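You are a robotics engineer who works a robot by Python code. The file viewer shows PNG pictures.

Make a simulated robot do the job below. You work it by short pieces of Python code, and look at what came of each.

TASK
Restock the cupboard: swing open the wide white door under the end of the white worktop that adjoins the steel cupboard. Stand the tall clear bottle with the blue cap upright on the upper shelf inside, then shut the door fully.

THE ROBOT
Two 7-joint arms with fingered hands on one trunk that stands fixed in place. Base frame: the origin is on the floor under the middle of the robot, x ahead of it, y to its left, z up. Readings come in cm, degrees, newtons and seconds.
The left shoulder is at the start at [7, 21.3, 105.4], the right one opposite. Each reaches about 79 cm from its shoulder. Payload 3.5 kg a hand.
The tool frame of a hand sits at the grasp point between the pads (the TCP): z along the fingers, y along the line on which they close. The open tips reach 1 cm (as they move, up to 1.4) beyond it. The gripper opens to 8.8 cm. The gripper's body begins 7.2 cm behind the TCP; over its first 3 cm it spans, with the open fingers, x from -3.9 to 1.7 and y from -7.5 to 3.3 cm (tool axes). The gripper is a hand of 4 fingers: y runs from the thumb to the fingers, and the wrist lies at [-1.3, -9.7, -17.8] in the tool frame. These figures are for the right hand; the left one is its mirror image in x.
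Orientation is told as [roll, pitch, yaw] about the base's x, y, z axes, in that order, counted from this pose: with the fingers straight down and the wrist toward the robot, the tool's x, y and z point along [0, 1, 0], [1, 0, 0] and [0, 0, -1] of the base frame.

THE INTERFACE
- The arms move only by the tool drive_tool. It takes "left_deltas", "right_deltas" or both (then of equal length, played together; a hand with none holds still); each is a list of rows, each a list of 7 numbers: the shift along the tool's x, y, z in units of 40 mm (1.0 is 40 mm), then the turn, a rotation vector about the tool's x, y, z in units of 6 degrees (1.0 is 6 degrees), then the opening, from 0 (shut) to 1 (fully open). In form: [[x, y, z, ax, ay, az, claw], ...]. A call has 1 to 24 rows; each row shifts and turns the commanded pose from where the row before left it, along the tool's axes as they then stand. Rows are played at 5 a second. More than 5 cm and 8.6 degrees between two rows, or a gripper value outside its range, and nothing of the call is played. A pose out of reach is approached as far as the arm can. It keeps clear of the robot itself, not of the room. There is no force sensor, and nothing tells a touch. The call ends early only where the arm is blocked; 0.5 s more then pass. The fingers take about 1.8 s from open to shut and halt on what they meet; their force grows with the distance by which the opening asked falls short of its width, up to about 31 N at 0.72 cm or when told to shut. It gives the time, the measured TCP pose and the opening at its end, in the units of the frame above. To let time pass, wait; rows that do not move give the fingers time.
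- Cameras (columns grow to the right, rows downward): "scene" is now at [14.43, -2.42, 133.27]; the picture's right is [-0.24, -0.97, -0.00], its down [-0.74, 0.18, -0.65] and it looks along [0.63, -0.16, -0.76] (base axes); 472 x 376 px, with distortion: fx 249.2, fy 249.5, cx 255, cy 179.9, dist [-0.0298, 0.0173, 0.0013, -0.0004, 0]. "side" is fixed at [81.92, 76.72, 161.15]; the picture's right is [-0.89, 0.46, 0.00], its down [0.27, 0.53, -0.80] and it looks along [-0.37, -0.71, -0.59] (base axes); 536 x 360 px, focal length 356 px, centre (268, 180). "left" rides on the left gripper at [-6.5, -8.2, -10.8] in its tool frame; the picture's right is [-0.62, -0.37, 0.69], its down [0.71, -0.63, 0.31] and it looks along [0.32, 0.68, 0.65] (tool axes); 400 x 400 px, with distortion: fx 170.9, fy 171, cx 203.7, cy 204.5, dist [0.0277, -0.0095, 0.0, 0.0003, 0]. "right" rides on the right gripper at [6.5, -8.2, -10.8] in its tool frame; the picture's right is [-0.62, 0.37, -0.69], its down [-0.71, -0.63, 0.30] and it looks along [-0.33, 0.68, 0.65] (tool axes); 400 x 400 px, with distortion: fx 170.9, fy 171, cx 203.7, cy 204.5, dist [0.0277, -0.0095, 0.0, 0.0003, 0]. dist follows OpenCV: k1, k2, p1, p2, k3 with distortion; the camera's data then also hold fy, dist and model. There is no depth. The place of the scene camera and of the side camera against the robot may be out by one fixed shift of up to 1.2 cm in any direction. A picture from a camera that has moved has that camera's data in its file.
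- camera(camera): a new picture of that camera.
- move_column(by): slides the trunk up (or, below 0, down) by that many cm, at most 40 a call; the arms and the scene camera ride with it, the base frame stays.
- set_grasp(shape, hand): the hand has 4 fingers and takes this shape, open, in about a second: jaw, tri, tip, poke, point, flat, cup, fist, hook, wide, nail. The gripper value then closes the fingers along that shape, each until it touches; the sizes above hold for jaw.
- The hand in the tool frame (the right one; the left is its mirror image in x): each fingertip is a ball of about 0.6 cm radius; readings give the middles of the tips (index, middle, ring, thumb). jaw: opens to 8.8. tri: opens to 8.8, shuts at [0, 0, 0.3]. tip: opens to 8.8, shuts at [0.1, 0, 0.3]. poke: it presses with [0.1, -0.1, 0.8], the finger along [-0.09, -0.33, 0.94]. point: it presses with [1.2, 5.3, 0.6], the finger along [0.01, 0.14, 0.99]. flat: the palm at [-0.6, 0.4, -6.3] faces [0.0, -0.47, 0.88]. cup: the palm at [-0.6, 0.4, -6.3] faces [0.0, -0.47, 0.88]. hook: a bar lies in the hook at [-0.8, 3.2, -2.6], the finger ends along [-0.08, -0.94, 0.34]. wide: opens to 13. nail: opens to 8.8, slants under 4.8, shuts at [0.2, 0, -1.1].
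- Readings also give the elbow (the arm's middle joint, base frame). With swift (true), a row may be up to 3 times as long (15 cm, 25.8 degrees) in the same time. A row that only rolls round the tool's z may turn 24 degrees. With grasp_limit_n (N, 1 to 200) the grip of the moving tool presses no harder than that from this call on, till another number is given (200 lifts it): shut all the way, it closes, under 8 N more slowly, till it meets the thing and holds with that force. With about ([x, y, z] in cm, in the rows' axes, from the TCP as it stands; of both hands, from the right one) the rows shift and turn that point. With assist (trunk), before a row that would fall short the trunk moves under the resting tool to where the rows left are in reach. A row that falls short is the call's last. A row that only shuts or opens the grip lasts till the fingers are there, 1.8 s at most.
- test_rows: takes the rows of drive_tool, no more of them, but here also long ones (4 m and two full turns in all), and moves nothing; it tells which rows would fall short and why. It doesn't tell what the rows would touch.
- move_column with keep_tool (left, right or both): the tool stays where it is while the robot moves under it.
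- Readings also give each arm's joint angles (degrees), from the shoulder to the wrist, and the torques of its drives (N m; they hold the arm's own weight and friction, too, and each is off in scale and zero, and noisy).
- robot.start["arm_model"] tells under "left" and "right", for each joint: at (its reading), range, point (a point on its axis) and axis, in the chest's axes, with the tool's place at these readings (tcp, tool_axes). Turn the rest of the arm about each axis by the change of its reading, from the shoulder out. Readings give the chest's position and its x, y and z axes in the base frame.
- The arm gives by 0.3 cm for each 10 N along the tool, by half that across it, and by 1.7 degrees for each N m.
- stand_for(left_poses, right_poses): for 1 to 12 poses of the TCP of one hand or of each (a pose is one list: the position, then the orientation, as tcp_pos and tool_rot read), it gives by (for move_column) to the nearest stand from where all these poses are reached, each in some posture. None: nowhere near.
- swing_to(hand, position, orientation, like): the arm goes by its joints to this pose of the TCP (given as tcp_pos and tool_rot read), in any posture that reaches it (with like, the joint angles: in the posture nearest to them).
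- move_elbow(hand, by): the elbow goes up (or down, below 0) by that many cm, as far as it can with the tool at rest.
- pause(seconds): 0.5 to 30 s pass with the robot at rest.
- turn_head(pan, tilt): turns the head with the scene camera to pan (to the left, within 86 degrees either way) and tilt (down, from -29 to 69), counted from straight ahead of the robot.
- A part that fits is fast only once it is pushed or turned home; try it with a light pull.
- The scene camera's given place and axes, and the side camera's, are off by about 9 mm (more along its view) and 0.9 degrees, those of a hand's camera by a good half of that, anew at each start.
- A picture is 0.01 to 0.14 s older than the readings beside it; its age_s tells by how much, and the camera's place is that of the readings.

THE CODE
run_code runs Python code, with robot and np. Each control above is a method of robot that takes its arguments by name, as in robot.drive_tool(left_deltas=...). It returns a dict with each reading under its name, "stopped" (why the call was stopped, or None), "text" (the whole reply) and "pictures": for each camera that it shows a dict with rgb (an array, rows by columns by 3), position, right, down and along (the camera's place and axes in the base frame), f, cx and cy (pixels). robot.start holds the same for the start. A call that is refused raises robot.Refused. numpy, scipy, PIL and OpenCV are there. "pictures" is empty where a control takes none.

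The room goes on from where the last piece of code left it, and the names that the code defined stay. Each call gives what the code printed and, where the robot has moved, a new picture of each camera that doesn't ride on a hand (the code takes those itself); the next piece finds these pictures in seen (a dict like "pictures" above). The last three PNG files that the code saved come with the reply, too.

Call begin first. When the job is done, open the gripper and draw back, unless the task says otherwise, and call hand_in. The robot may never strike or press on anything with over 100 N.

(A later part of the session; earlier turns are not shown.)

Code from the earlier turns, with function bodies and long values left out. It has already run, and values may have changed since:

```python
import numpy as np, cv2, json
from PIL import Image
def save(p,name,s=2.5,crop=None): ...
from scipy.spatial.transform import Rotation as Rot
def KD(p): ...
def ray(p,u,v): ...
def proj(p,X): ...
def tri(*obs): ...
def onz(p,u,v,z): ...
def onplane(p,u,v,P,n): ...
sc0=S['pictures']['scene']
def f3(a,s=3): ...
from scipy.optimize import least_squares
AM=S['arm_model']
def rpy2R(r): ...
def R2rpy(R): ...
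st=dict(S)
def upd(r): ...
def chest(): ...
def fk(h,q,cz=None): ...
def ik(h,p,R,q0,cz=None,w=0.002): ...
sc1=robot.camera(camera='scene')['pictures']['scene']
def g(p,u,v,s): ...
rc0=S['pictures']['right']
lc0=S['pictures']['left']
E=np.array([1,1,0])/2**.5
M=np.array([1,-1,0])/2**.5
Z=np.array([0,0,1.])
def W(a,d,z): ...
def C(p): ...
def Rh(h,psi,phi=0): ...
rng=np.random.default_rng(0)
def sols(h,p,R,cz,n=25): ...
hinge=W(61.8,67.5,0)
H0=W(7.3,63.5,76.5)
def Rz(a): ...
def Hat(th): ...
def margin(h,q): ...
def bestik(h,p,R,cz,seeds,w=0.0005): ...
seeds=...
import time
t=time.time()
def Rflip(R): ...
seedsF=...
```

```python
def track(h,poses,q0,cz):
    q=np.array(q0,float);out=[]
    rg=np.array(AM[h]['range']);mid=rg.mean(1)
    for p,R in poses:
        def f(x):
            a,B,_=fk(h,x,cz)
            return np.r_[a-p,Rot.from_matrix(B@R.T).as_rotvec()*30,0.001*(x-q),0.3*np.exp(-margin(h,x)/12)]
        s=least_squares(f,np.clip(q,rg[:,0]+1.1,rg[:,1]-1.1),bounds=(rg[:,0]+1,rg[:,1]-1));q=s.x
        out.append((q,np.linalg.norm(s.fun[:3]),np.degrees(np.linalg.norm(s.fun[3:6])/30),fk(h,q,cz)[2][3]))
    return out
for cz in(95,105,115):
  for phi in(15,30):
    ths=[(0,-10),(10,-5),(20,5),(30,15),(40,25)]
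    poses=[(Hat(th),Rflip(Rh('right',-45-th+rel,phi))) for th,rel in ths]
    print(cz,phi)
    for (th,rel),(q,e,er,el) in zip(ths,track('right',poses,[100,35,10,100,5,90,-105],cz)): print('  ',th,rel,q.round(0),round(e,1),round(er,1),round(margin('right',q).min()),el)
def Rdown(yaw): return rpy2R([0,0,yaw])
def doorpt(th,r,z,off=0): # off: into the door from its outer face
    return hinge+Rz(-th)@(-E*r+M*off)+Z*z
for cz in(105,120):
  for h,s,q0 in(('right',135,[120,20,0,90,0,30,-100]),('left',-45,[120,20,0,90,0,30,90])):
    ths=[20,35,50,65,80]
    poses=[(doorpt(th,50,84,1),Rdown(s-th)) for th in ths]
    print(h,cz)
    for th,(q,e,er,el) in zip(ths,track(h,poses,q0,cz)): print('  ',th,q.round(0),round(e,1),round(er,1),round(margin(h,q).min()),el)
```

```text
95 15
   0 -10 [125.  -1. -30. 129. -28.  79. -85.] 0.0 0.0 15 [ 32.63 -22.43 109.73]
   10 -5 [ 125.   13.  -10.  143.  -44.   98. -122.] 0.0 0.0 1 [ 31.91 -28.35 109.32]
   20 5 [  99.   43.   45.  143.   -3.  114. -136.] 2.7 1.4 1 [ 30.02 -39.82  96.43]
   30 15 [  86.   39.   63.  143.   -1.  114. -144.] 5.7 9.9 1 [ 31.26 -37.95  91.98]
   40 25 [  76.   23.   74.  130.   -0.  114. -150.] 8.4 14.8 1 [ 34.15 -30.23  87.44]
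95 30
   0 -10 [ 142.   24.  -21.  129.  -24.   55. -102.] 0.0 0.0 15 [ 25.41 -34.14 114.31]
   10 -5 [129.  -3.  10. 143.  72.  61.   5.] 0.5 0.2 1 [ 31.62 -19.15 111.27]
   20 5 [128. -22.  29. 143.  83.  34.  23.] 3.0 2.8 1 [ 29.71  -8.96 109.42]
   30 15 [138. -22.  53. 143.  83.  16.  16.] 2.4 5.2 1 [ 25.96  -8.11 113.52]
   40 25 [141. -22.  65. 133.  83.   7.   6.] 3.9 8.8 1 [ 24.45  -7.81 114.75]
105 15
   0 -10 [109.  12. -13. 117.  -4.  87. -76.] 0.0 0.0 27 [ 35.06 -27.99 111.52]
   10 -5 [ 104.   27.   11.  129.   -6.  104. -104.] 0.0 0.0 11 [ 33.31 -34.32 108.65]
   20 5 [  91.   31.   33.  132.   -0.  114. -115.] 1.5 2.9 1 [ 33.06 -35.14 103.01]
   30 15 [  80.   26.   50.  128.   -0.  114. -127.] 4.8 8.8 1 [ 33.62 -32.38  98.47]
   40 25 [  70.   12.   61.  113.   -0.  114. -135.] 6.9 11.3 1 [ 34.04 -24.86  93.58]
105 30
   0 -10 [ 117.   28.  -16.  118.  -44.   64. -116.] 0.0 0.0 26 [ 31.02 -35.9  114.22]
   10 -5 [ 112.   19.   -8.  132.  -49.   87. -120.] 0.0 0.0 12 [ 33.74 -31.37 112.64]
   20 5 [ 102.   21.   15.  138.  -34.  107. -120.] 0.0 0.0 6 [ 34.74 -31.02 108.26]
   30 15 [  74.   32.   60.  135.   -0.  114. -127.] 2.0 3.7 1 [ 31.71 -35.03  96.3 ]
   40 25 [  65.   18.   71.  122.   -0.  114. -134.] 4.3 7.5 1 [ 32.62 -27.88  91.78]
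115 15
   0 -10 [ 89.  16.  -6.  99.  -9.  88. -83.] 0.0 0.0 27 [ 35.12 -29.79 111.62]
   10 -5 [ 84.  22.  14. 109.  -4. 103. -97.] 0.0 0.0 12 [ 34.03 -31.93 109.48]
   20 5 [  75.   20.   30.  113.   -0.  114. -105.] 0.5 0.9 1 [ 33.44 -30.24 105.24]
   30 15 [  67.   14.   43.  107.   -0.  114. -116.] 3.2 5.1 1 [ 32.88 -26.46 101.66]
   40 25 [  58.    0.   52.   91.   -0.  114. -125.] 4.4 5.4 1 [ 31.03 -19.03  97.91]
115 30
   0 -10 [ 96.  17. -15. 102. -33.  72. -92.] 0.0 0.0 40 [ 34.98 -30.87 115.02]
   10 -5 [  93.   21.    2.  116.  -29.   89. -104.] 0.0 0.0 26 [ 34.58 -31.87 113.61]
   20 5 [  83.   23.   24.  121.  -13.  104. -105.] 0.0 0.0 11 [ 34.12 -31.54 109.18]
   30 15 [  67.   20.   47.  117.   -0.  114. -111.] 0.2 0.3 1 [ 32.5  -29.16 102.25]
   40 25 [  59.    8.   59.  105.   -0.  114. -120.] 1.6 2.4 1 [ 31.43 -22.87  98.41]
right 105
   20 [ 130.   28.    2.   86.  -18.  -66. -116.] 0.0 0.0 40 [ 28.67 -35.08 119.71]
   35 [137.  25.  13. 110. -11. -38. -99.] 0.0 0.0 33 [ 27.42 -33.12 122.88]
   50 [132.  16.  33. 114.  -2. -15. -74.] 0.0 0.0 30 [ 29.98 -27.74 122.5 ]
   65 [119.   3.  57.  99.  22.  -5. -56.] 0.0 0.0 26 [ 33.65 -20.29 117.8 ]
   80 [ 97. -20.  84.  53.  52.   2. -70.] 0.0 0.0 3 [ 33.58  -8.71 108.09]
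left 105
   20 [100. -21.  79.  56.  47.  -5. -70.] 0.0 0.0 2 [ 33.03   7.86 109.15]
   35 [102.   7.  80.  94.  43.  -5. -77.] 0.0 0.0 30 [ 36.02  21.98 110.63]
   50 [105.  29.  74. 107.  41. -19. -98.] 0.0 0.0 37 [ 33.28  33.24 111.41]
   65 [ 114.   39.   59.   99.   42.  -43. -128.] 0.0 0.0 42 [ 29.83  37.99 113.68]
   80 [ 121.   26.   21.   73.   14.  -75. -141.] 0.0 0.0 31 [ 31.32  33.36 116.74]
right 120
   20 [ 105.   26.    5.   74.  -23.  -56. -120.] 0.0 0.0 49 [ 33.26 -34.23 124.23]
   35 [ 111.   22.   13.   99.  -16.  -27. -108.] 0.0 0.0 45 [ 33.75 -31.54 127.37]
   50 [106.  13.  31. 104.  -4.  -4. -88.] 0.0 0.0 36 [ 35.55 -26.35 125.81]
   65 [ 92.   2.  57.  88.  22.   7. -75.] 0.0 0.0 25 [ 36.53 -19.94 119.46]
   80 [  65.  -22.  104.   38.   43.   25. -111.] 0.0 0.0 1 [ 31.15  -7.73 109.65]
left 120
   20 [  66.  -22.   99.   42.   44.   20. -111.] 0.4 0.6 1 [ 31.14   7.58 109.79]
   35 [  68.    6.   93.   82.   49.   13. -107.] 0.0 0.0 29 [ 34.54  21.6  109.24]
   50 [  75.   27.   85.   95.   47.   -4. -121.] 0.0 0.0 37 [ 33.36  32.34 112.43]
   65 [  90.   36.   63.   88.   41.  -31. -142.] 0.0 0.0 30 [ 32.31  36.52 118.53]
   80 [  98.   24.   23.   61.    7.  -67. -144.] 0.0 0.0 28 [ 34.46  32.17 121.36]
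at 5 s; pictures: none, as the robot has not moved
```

```python
cmd={};grip={'left':1.0,'right':1.0}
def meas(h): return np.array(st[h+'_tcp_pos'],float),rpy2R(st[h+'_tool_rot'])
def sync(h=None):
    for k in ([h] if h else ['left','right']): cmd[k]=meas(k)
def interp(a,b,ds=2.5,da=5):
    (p0,Ra),(p1,Rb)=a,b
    rv=Rot.from_matrix(Ra.T@Rb).as_rotvec()
    n=max(1,int(np.ceil(max(np.linalg.norm(p1-p0)/ds,np.degrees(np.linalg.norm(rv))/da)-1e-6)))
    return [(p0+(p1-p0)*i/n,Ra@Rot.from_rotvec(rv*i/n).as_matrix()) for i in range(1,n+1)]
def mkrows(start,poses,gv):
    rows=[];p0,Ra=start
    for p,R in poses:
        rows.append([float(v) for v in np.r_[Ra.T@(p-p0)/4,np.degrees(Rot.from_matrix(Ra.T@R).as_rotvec())/6,gv]]);p0,Ra=p,R
    return rows
def dense(h,way,ds,da):
    out=[];a=cmd[h]
    for b in way:
        b=(np.array(b[0],float),b[1]);out+=interp(a,b,ds,da);a=b
    return out
def rep(h):
    p,R=meas(h)
    print(h,'tcp',p,'adz',C(p),'rot',st[h+'_tool_rot'],'err',p-cmd[h][0],round(np.degrees(Rot.from_matrix(R@cmd[h][1].T).magnitude()),1),'w',st[h+'_grip_width'],'\n   q',st[h+'_joint angles'],'elbow',st[h+'_elbow'],'tq',st[h+'_joint torques'],'cz',st['chest position'][2])
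def go(h,way,ds=2.5,da=5,gv=None,quiet=False,**kw):
    if gv is not None: grip[h]=gv
    poses=dense(h,way,ds,da)
    for i in range(0,len(poses),24):
        ch=poses[i:i+24]
        r=upd(robot.drive_tool(**{h+'_deltas':mkrows(cmd[h],ch,grip[h])},**kw))
        cmd[h]=ch[-1]
        if r['stopped']:
            print('STOPPED',r['stopped']);print(r['text'][:600]);rep(h);sync(h);return False
    if not quiet: rep(h)
    return True
def setgrip(h,gv,n=1,**kw):
    grip[h]=gv
    r=upd(robot.drive_tool(**{h+'_deltas':[[0,0,0,0,0,0,gv]]*n},**kw))
    if r['stopped']: print('STOPPED',r['stopped'])
    print('width',st[h+'_grip_width'],'tips',st[h+'_fingertips'])
def test(h,way):
    r=robot.test_rows(**{h+'_deltas':mkrows(cmd[h],[(np.array(p,float),R) for p,R in way],grip[h])});print(r['text']);return r
def col(by,**kw):
    z0=st['chest position'][2];r=upd(robot.move_column(by=by,**kw))
    if r['stopped']: print('STOPPED',r['stopped'])
    sync();print('cz',z0,'->',st['chest position'][2])
def cam(n): return robot.camera(camera=n)['pictures'][n]
upd(robot.turn_head(pan=-35,tilt=50))
col(10)
Rg0=Rflip(Rh('right',-52,30));print(R2rpy(Rg0))
Hg=W(7.3,63.5,75)
pre=Hg-Rg0[:,2]*9
print(pre,C(pre))
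way=[(np.array([36,-34,110.]),Rdown(45)),(pre+np.array([-1,1,10]),Rg0),(pre,Rg0)]
test('right',way)
for q,e,er,el in track('right',dense('right',way,8,15),st['right_joint angles'],None): print(q.round(0),round(e,1),el)
```

```text
cz 105.35 -> 114.94
[-60.   0.  38.]
[ 45.26 -33.6   79.5 ] [ 8.25 55.76 79.5 ]
right hand would fall short: row 2, 3 (row 2: joint 4 at its end (1 is at the shoulder); short by 9.1 cm and 26.0 degrees; another posture of the arm reaches the last pose; with assist the robot looks for a place from which the rows are in reach)
right fingertips at the last pose, as now bent (base frame): [[49.1, -30.5, 79.1], [49.7, -31.0, 80.2], [50.0, -31.4, 81.6], [41.4, -36.7, 79.6]]
[166.  -2. -69.  97. -77. -38. -11.] 0.0 [ 15.13 -23.01 143.41]
[164.  -1. -67. 110. -75. -36. -33.] 0.0 [ 16.04 -23.47 143.11]
[161.   2. -63. 119. -72. -36. -55.] 0.0 [ 17.76 -24.84 142.35]
[156.  -4. -63. 130. -67. -18. -71.] 0.0 [ 20.14 -21.86 141.52]
[152.  -5. -58. 139. -62.   2. -84.] 0.0 [ 22.14 -21.32 140.44]
[138.  -6. -55. 143. -69.  26. -95.] 0.5 [ 28.06 -20.45 135.79]
[ 128.    3.  -41.  143.  -71.   53. -114.] 0.6 [ 31.57 -24.56 131.2 ]
[121.  -2. -13. 138.   3.  82. -54.] 0.0 [ 33.74 -20.97 127.72]
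[111.   8.  -4. 130.  19.  85. -50.] 0.0 [ 35.28 -25.51 122.75]
[101.   9.  -2. 121.  24.  86. -46.] 0.0 [ 36.15 -26.02 117.47]
at 8 s; pictures: scene, side
```

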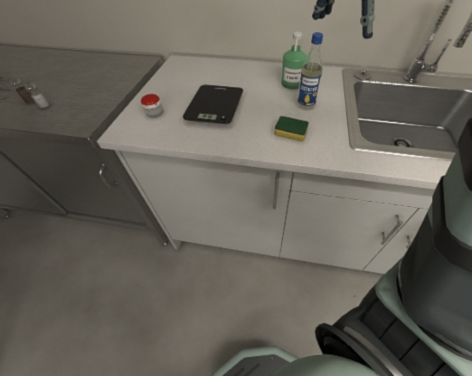

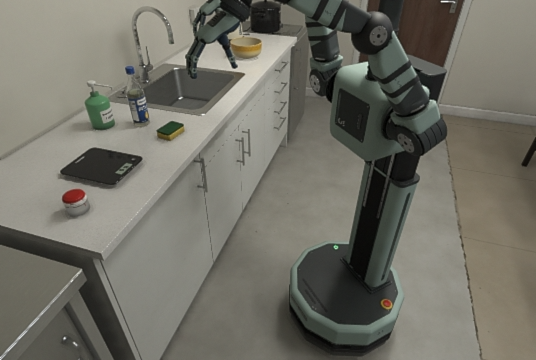

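```python
scB=seen['scene']
pre=Hg-Rg0[:,2]*10
way=[(np.array([40,-32,112.]),Rdown(38)),(np.array([40,-30,84.]),Rdown(38)),(pre,Rg0)]
r=test('right',way)
for q,e,er,el in track('right',dense('right',way,8,15),st['right_joint angles'],None): print(q.round(0),round(e,1),C(el),C(fk('right',q)[2][5]))
```

```text
every row is in reach
right fingertips at the last pose, as now bent (base frame): [[48.6, -29.8, 79.6], [49.2, -30.3, 80.7], [49.4, -30.7, 82.1], [40.9, -36.0, 80.1]]
[165.  -3. -67.  95. -76. -37.  -6.] 0.0 [ -4.77  26.81 143.31] [ -7.4   51.67 141.12]
[163.  -4. -64. 107. -74. -33. -24.] 0.0 [ -3.66  27.25 142.97] [ -5.98  51.28 135.45]
[161.  -3. -58. 115. -71. -30. -41.] 0.0 [ -2.9   28.72 142.36] [ -4.11  50.98 129.78]
[154.  -0. -55. 123. -65. -21. -53.] 0.0 [ -1.7   31.72 140.86] [ -3.76  50.63 122.79]
[147.   6. -48. 126. -58. -10. -62.] 0.0 [ -1.59  35.99 138.43] [ -3.41  50.28 115.79]
[138.  14. -40. 126. -53.  -1. -69.] 0.0 [ -2.07  40.8  134.5 ] [ -3.05  49.92 108.79]
[127.  22. -31. 121. -48.   8. -74.] 0.0 [ -2.72  45.02 129.05] [ -2.7   49.57 101.79]
[124.  19. -29. 127. -47.  26. -85.] 0.0 [ -0.95  44.9  128.19] [ -1.81  46.31 100.51]
[118.  19. -24. 129. -49.  46. -97.] 0.0 [  0.22  45.71 125.51] [-0.95 43.28 98.04]
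[ 108.   33.  -10.  127.  -58.   61. -131.] 0.0 [ -4.92  48.82 119.64] [-0.16 40.78 94.47]
[ 98.  -1. -22. 122. -40.  88. -88.] 0.0 [ 10.36  41.4  116.32] [ 0.54 39.06 89.99]
at 8 s; pictures: scene, side
```

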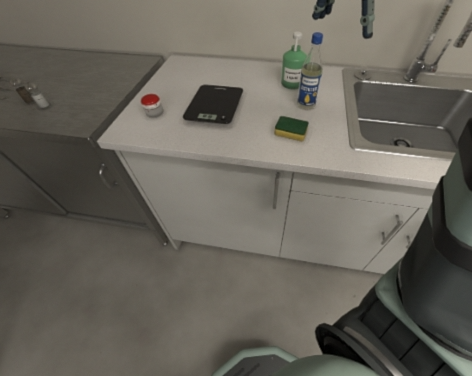

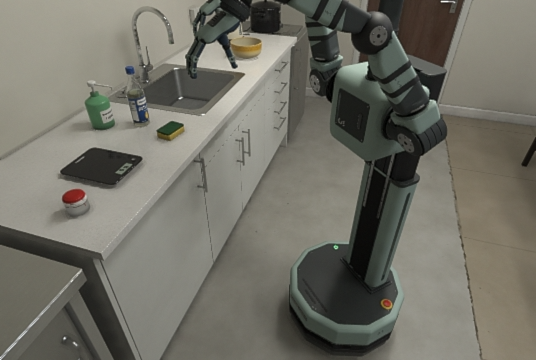

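```python
go('right',way[:2]); r1=cam('right')
go('right',way[2:]); r2=cam('right')
save(r1,'a.png',2.5);save(r2,'b.png',2.5)
```

```text
right tcp [ 40.06 -29.99  84.25] adz [ 7.12 49.53 84.25] rot [0.0, -0.2, 37.7] err [0.06 0.01 0.25] 0.4 w 8.76 
   q [118.7, 11.2, -40.9, 121.1, -65.1, 12.1, -70.9] elbow [32.98, -28.8, 127.19] tq [8.18, -3.73, -2.67, -0.7, -1.05, 0.01, -0.04] cz 115.13
right tcp [ 44.87 -32.85  80.09] adz [ 8.5  54.96 80.09] rot [-60.0, 0.0, 37.9] err [0.14 0.07 0.09] 0.1 w 8.76 
   q [89.6, -7.9, -34.5, 119.8, -73.9, 91.5, -105.9] elbow [36.21, -19.11, 112.55] tq [8.56, 0.93, -2.84, 1.56, -0.4, 0.64, -0.04] cz 115.17
at 16 s; pictures: scene, side, a.png, b.png
```

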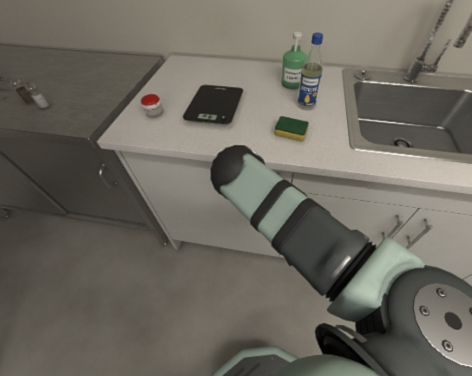

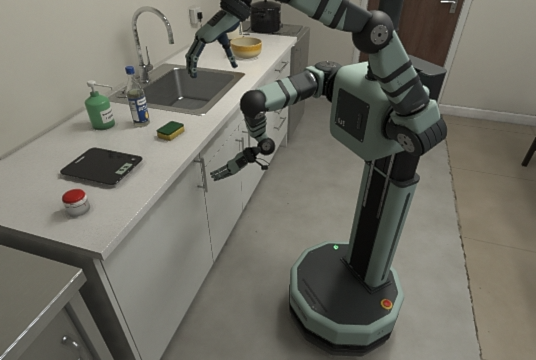

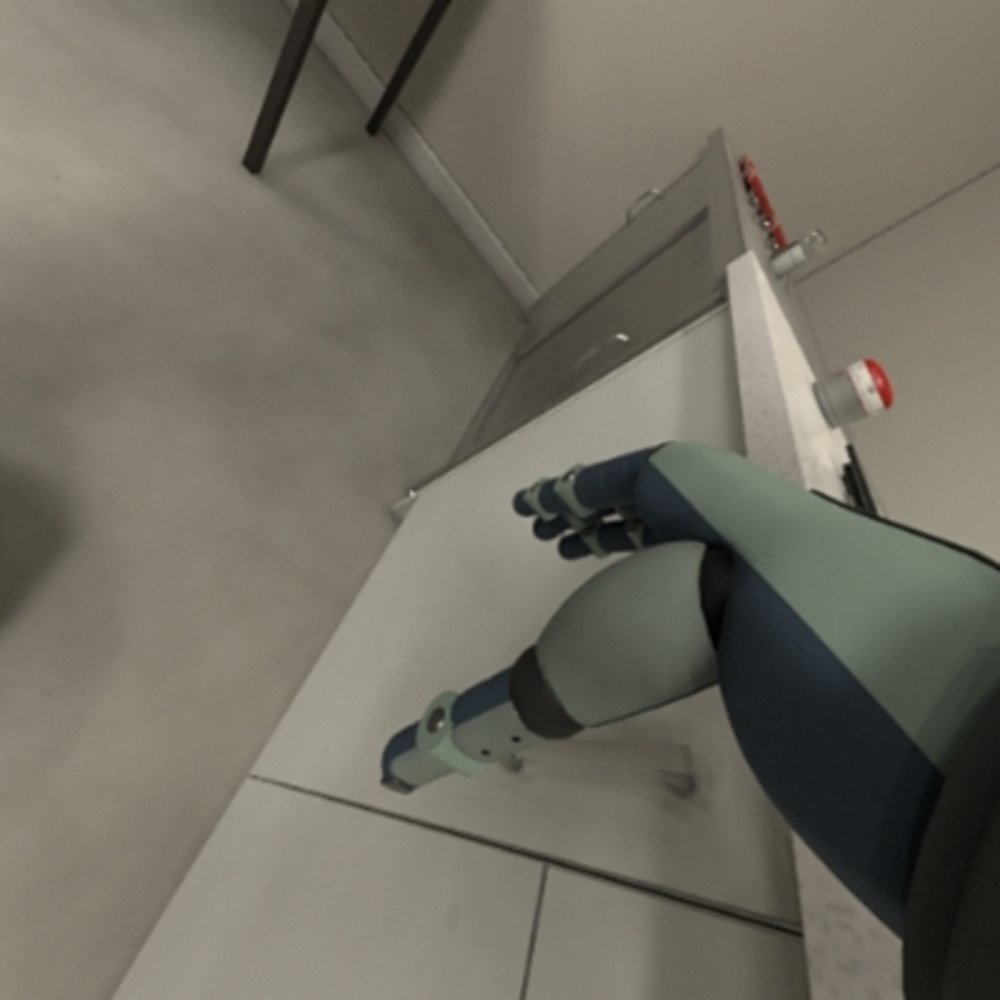

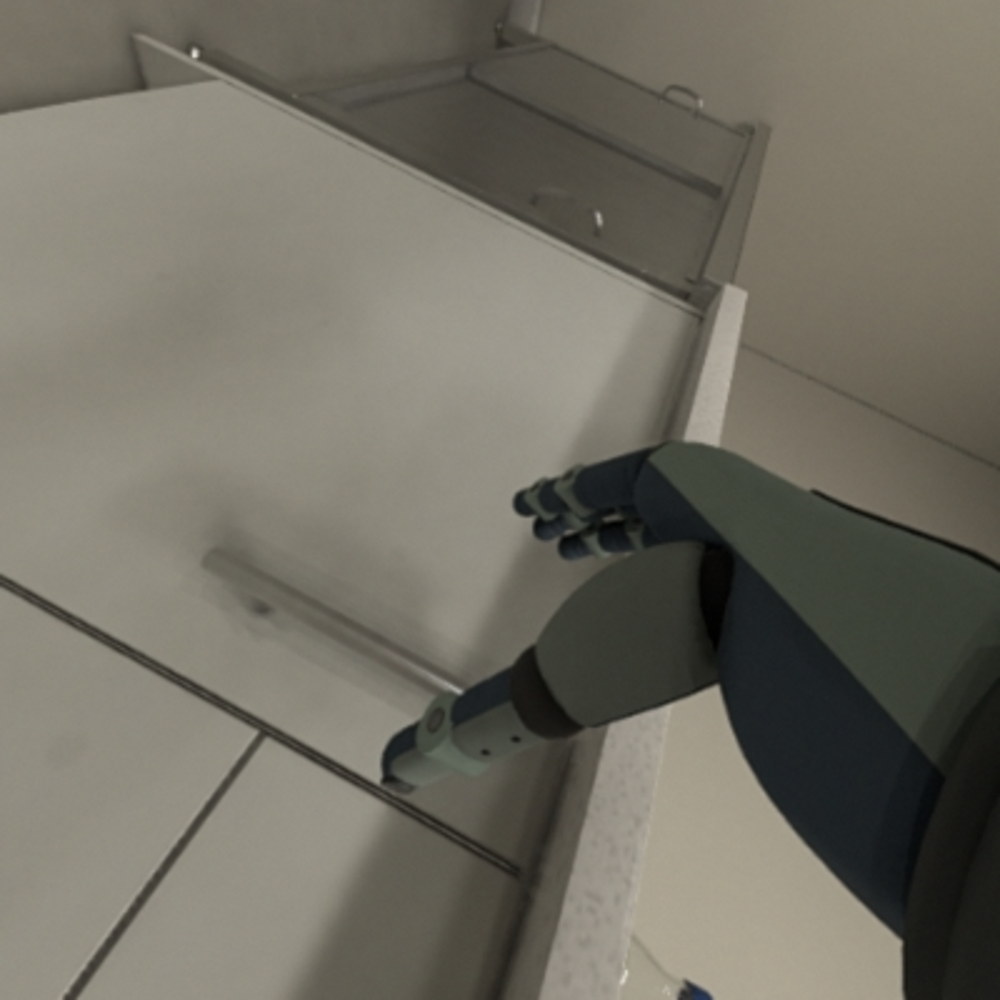

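```python
go('right',[(W(17,57,78),Rg0)]); r3=cam('right')
go('right',[(W(1,56,80),Rg0)]); r4=cam('right')
save(r3,'a.png',2.5);save(r4,'b.png',2.5)
```

```text
right tcp [ 52.36 -28.28  78.26] adz [17.03 57.02 78.26] rot [-60.0, 0.1, 37.9] err [0.03 0.   0.26] 0.1 w 8.78 
   q [90.1, 32.5, 19.2, 106.1, -38.6, 72.9, -134.9] elbow [32.56, -36.35, 112.82] tq [8.9, -0.43, 2.42, 0.77, -1.05, 0.21, 0.04] cz 115.62
right tcp [ 40.35 -38.94  80.16] adz [ 1.   56.07 80.16] rot [-60.0, 0.1, 38.0] err [ 0.04 -0.05  0.16] 0.1 w 8.78 
   q [73.3, -18.4, -57.4, 122.9, -61.7, 100.0, -67.6] elbow [34.14, -14.54, 105.68] tq [7.72, 1.14, -4.53, 2.74, -0.06, 0.69, -0.01] cz 115.33
at 19 s; pictures: scene, side, a.png, b.png
```

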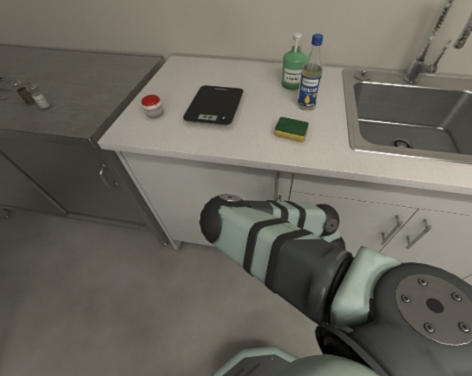

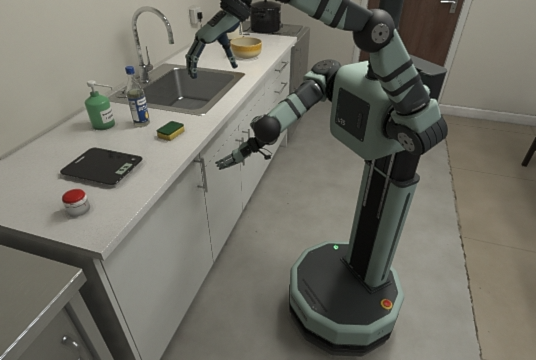

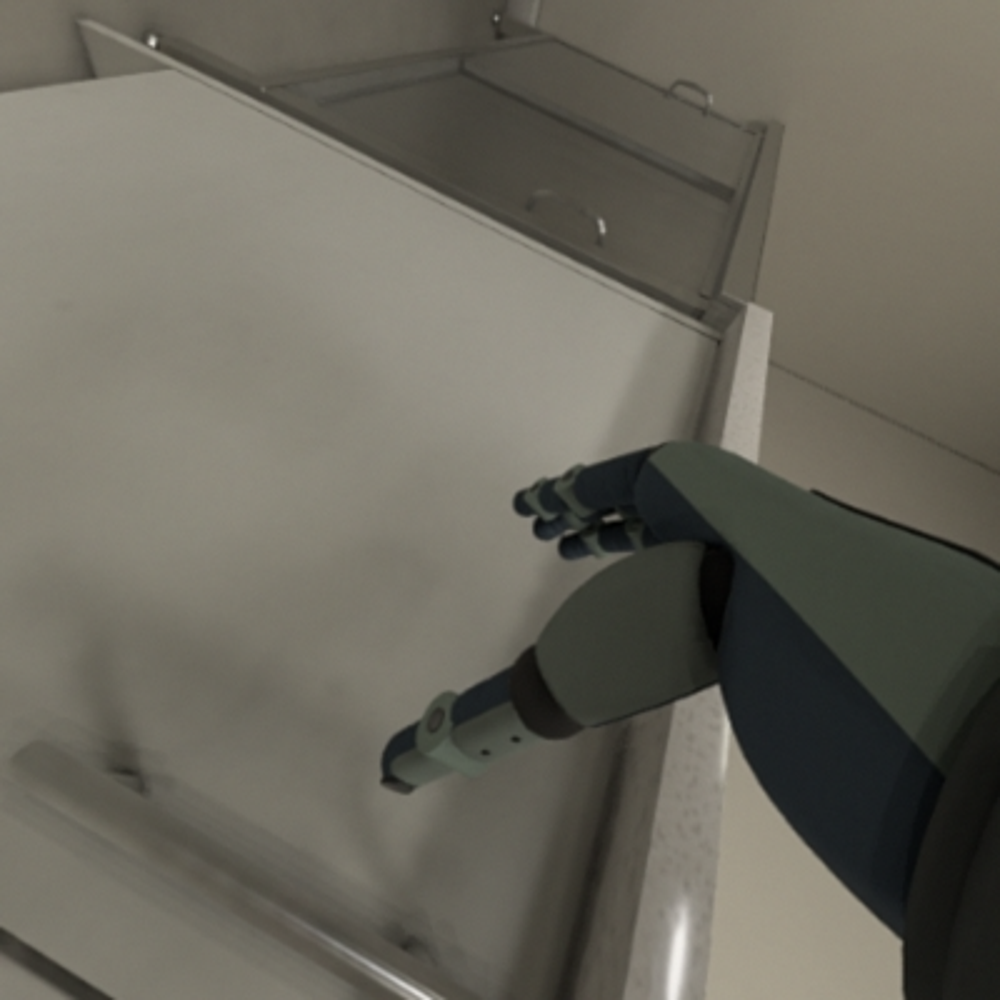

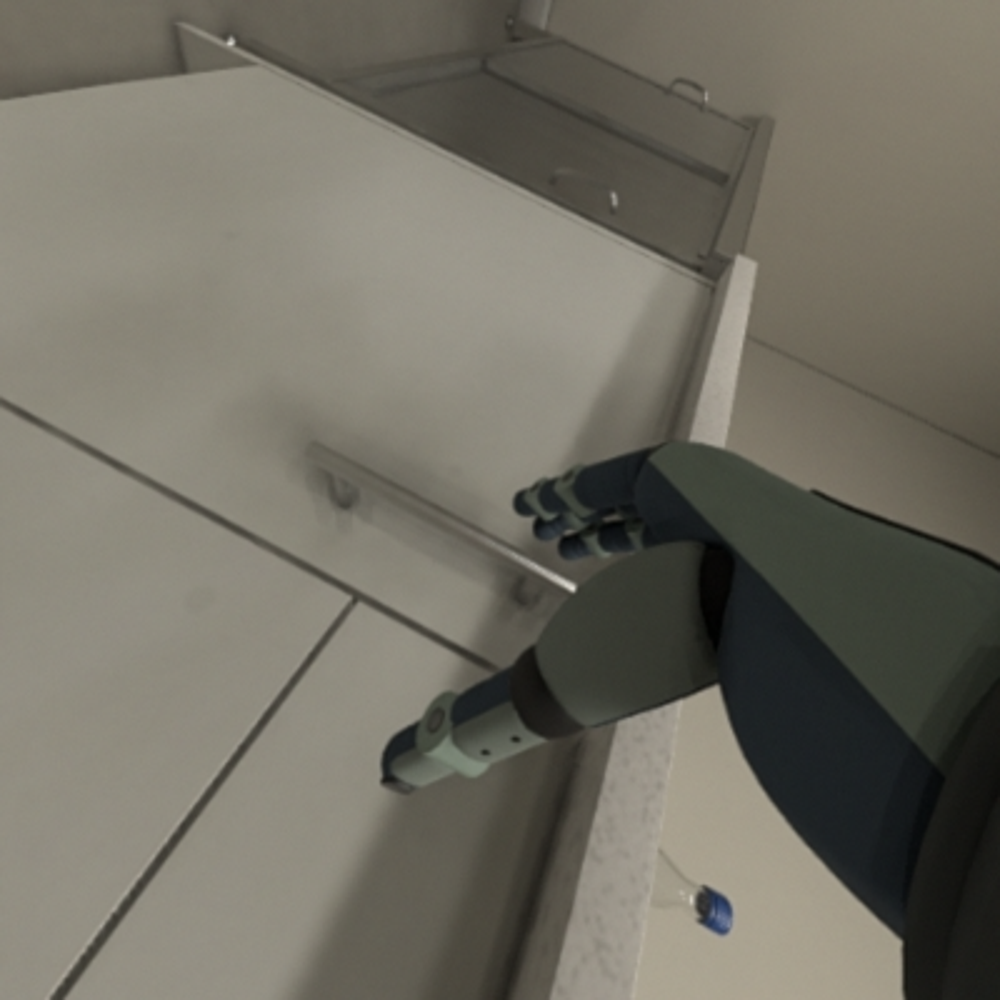

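```python
def T(*o):
    X,e=tri(*o);return C(X),e
print('bar bottom',*T(g(r2,210,560,2.5),g(r3,24,761,2.5),g(r4,311,452,2.5)))
print('T junction',*T(g(r1,547,861,2.5),g(r2,265,730,2.5),g(r4,358,597,2.5)))
print('gap top',*T(g(r1,803,934,2.5),g(r2,521,874,2.5)))
print('post base low',*T(g(r1,511,764,2.5),g(r2,260,607,2.5),g(r3,130,781,2.5),g(r4,343,496,2.5)))
print('post base up',*T(g(r1,685,786,2.5),g(r3,408,943,2.5),g(r4,526,596,2.5)))
print('hinge top',*T(g(r1,728,305,2.5),g(r2,702,319,2.5),g(r3,719,340,2.5),g(r4,713,288,2.5),g(sc1,168,520,3)))
print('hinge bot',*T(g(r1,420,494,2.5),g(r2,221,81,2.5),g(r3,174,70,2.5),g(r4,258,66,2.5),g(sc1,414,821,3)))
print('wt corner',*T(g(r1,752,250,2.5),g(r2,747,292,2.5),g(r3,773,313,2.5),g(r4,757,263,2.5),g(rc0,276,98,2.5),g(lc0,586,445,2.5)))
print('wt corner low',*T(g(r1,727,264,2.5),g(r2,725,284,2.5),g(r3,749,302,2.5),g(r4,738,254,2.5),g(sc1,97,519,3)))
def overlay(p,name,pts=(),lines=(),s=2.5,crop=None):
    im=cv2.resize(np.asarray(p['rgb']).astype(np.uint8),None,fx=s,fy=s,interpolation=cv2.INTER_CUBIC)
    for X in pts:
        u,v=(proj(p,X)[0]+.5)*s-.5;cv2.circle(im,(int(round(u)),int(round(v))),4,(255,0,0),1)
    for A,B in lines:
        P=np.linspace(A,B,30);P=P[(P-p['position'])@p['along']>1]
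        if len(P)>1:
            uv=(proj(p,P)+.5)*s-.5;cv2.polylines(im,[np.round(np.clip(uv,-5000,5000)).astype(np.int32)],False,(255,255,0),1)
    im=Image.fromarray(im)
    if crop: im=im.crop(crop)
    im.save(name)
def tips(h):
    p,R=meas(h);return np.array(st[h+'_fingertips'])@R.T+p
overlay(r4,'a.png',tips('right'),[(W(7.3,63.5,67.5),W(7.3,63.5,85.3))])
```

```text
bar bottom [ 6.82 63.09 67.06] [0.07, 0.07, 0.06]
T junction [ 2.11 67.11 73.26] [0.05, 0.06, 0.03]
gap top [ 2.15 66.04 87.05] [0.09, 0.09]
post base low [ 6.94 66.59 68.82] [0.14, 0.26, 0.18, 0.16]
post base up [ 7.07 67.13 81.7 ] [0.19, 0.34, 0.37]
hinge top [59.29 65.2  86.79] [0.13, 0.61, 0.23, 0.62, 1.44]
hinge bot [61.12 66.71 16.01] [0.13, 0.27, 0.11, 0.39, 0.11]
wt corner [65.08 63.03 90.79] [0.08, 0.02, 0.09, 0.08, 0.51, 0.37]
wt corner low [64.55 62.84 87.87] [0.27, 0.24, 0.13, 0.11, 0.34]
at 19 s; pictures: a.png
```

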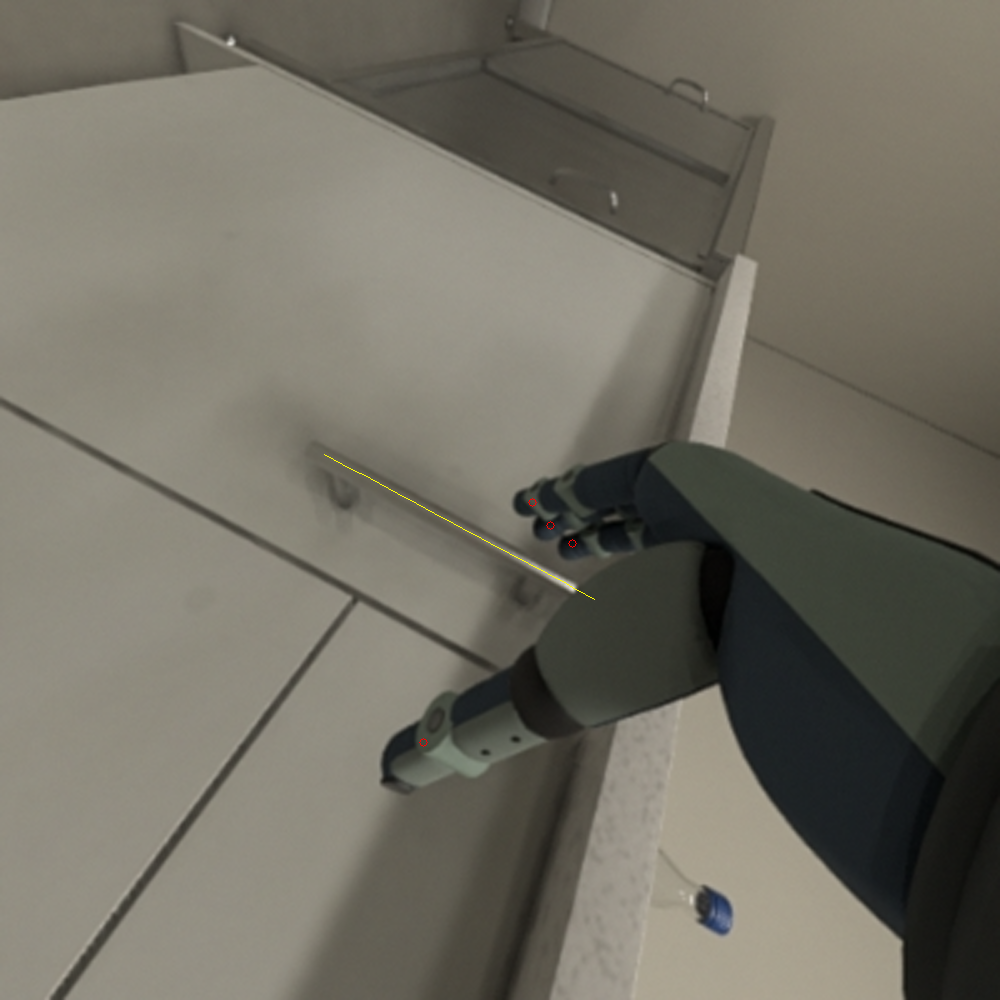

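```python
hinge=W(61.3,67.6,0);H0=W(6.9,63.2,74.5)
def hpose(th,rel,phi=30,deep=0.7):
    R=Rflip(Rh('right',-45-th+rel,phi));hz=R[:,2]*[1,1,0];hz/=np.linalg.norm(hz)
    return Hat(th)+hz*deep,R
P0=hpose(0,-5)
go('right',[(P0[0]-M*6,P0[1])],gv=0.55)
arc=[hpose(th,-5+th*0.5) for th in np.arange(2,26.1,2)]
r=test('right',[P0]+arc)
r5=cam('right');overlay(r5,'a.png',tips('right'),[(W(6.9,63.2,67.2),W(6.9,63.2,85))])
```

```text
right tcp [ 45.87 -36.13  74.68] adz [ 6.89 57.98 74.68] rot [-60.2, 0.1, 39.8] err [ 0.09 -0.03  0.18] 0.3 w 4.61 
   q [83.9, 3.5, -28.3, 105.4, -58.7, 85.7, -100.1] elbow [35.64, -24.59, 109.74] tq [7.93, 0.11, -3.12, 1.18, -0.53, 0.6, 0.03] cz 115.33
every row is in reach
right fingertips at the last pose, as now bent (base frame): [[41.3, -17.3, 74.1], [41.7, -17.9, 75.3], [42.0, -18.2, 76.7], [36.1, -20.1, 74.6]]
at 20 s; pictures: scene, side, a.png
```

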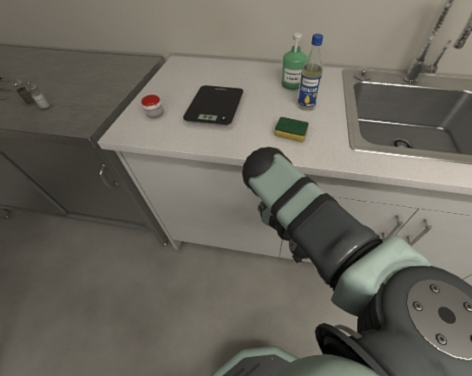

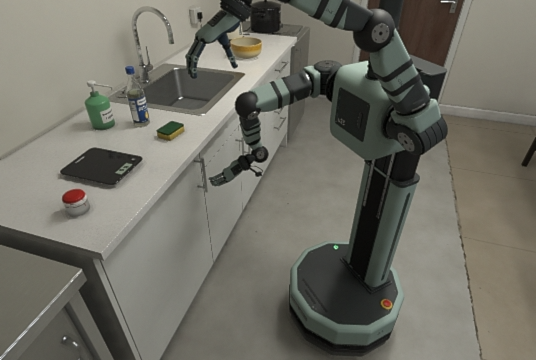

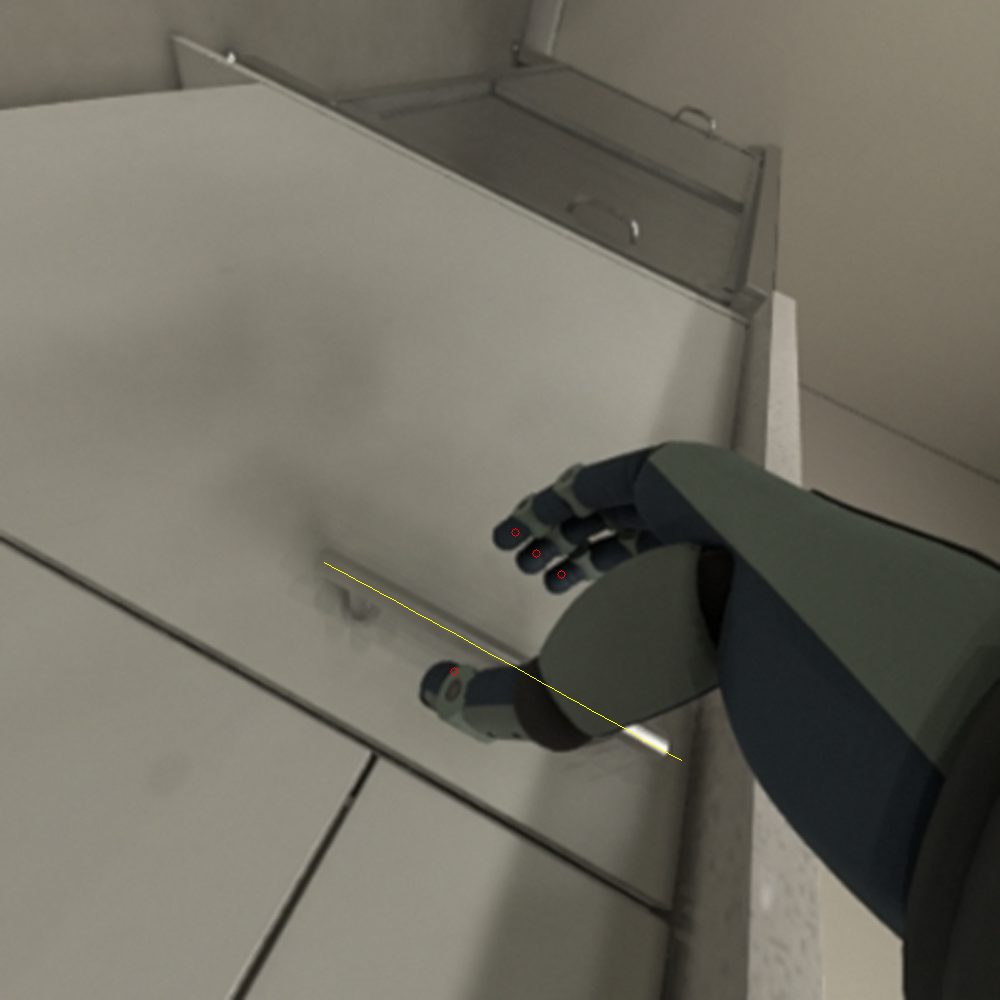

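```python
H0=W(7.1,63.2,74.5);P0=hpose(0,-5)
go('right',[P0],ds=1.2)
r6=cam('right')
setgrip('right',0.0);rep('right')
r7=cam('right');save(r6,'a.png',2);overlay(r7,'b.png',tips('right'),[(W(7.1,63.2,67.2),W(7.1,63.2,85))])
```

```text
right tcp [ 50.29 -40.17  74.83] adz [ 7.16 63.96 74.83] rot [-60.1, 0.2, 40.0] err [0.13 0.03 0.33] 0.2 w 4.7 
   q [88.6, 15.5, -21.8, 96.2, -48.8, 71.7, -99.9] elbow [35.27, -30.3, 112.14] tq [9.05, 0.92, -1.91, -0.82, -0.45, 0.63, 0.02] cz 115.42
width 0.08 tips [[0.45, 0.75, 0.3], [-0.88, 0.2, 0.17], [-2.31, 0.24, 0.07], [0.16, -0.21, 0.16]]
right tcp [ 50.2  -40.36  74.8 ] adz [ 6.96 64.04 74.8 ] rot [-60.1, 0.0, 39.9] err [ 0.04 -0.16  0.3 ] 0.1 w 0.08 
   q [88.5, 15.5, -21.8, 96.2, -48.8, 71.7, -99.8] elbow [35.06, -30.13, 111.97] tq [8.6, -0.49, -1.47, -1.19, -0.99, 0.44, 0.04] cz 115.41
at 25 s; pictures: scene, side, a.png, b.png
```

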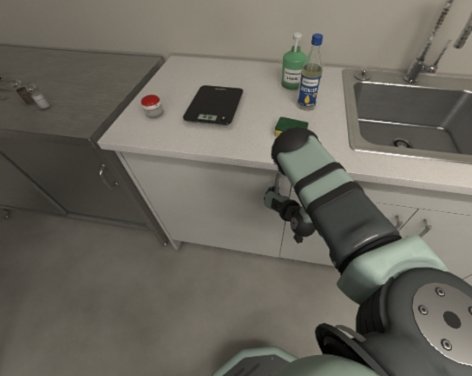

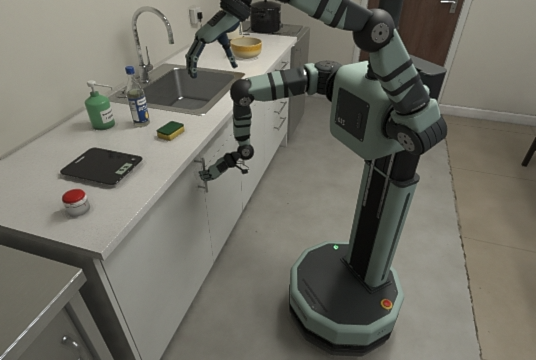

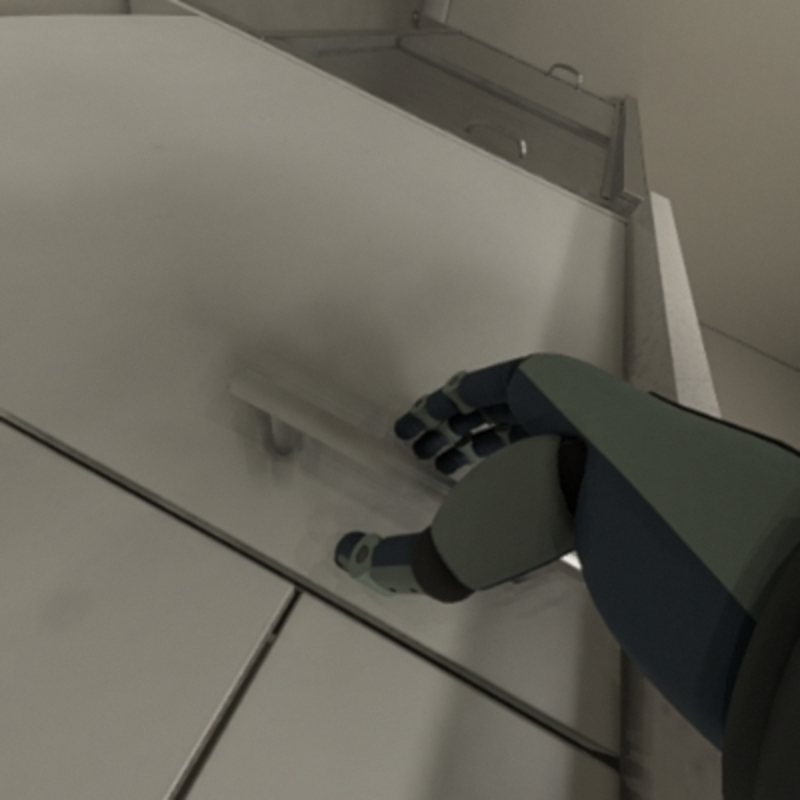

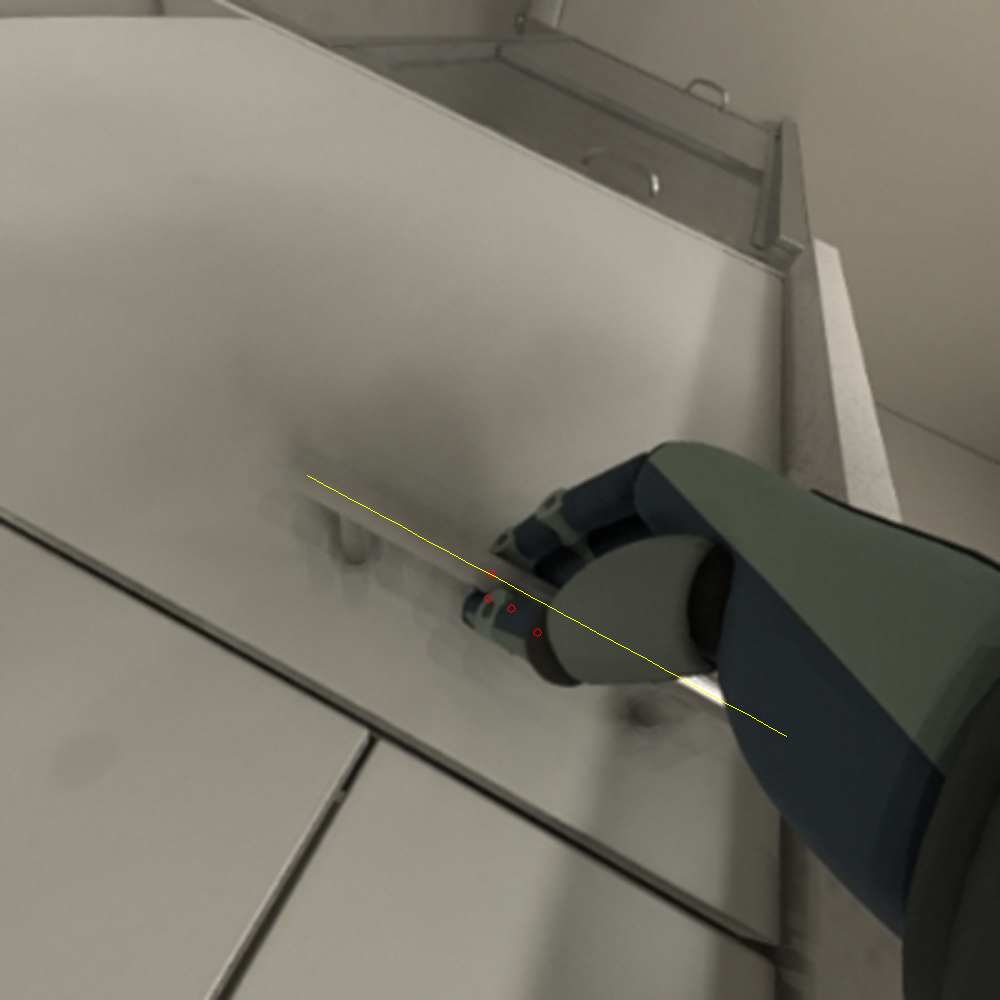

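```python
H0=W(7.0,63.2,74.5)
go('right',[hpose(th,-5+th*0.5) for th in np.arange(0.5,6.1,0.5)],ds=1)
print(st['right_fingertips'])
r8=cam('right');save(r8,'a.png',2)
```

```text
right tcp [ 46.65 -36.15  74.7 ] adz [ 7.42 58.55 74.7 ] rot [-60.4, -0.2, 36.4] err [ 0.05 -0.38  0.2 ] 0.7 w 0.0 
   q [88.0, 11.3, -17.3, 105.7, -47.9, 82.9, -101.7] elbow [35.74, -27.81, 111.69] tq [9.07, -3.28, 1.37, -0.65, -1.1, -0.57, 0.02] cz 115.4
[[0.55, 0.67, 0.13], [-0.96, -0.47, -0.1], [-2.34, -0.04, -0.04], [0.03, 0.44, -0.23]]
at 28 s; pictures: scene, side, a.png
```

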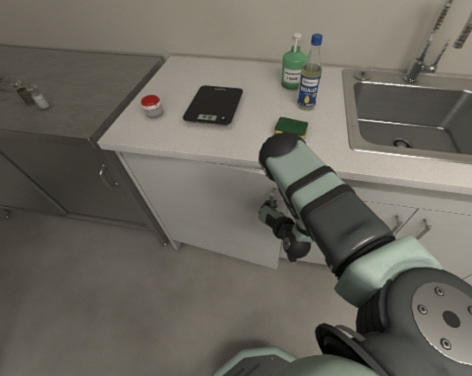

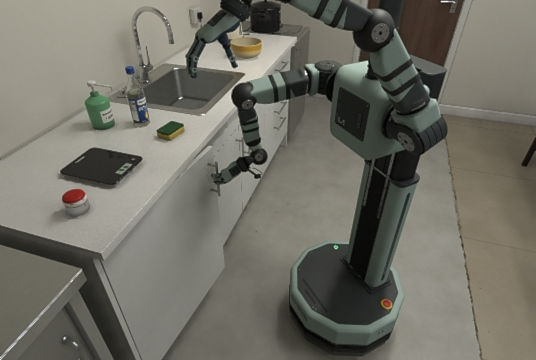

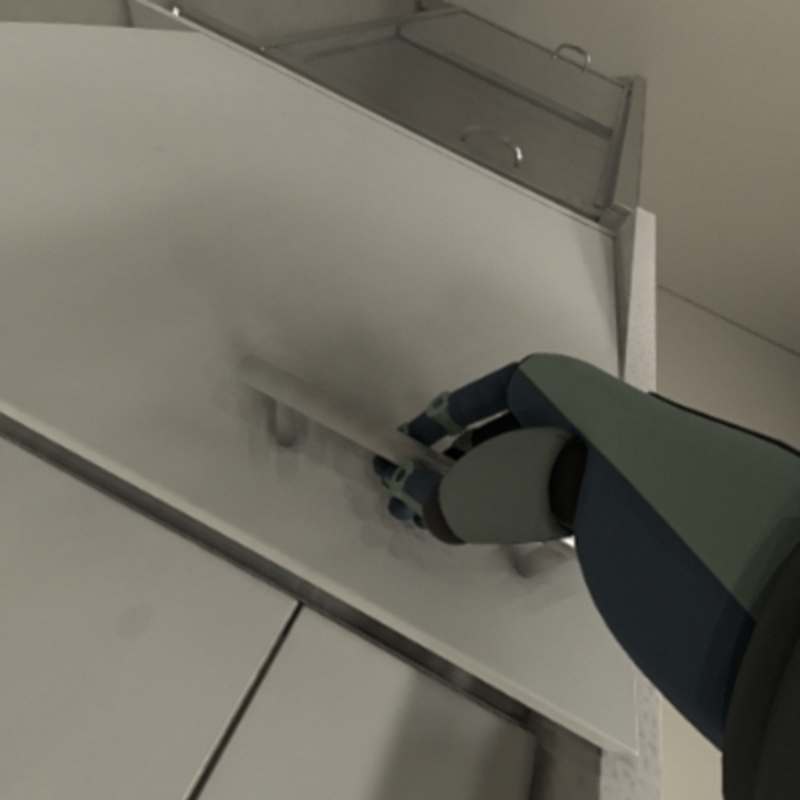

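```python
H0=W(6.7,63.2,74.5)
go('right',[hpose(th,-5+th*0.5) for th in np.arange(7,15.1,1)],ds=1.5)
print(st['right_fingertips'])
r9=cam('right');save(r9,'a.png',2)
```

```text
right tcp [ 42.   -28.63  74.69] adz [ 9.45 49.94 74.69] rot [-60.1, 0.1, 32.4] err [-0.04 -0.1   0.19] 0.2 w 0.0 
   q [85.2, 8.7, -4.1, 114.5, -47.1, 97.7, -110.2] elbow [35.55, -26.03, 110.34] tq [8.58, -0.13, 0.55, 0.28, -0.56, 0.62, -0.03] cz 115.46
[[0.62, 0.6, 0.24], [-0.83, -0.76, -0.27], [-2.23, -0.2, 0.01], [0.05, 0.71, -0.22]]
at 30 s; pictures: scene, side, a.png
```

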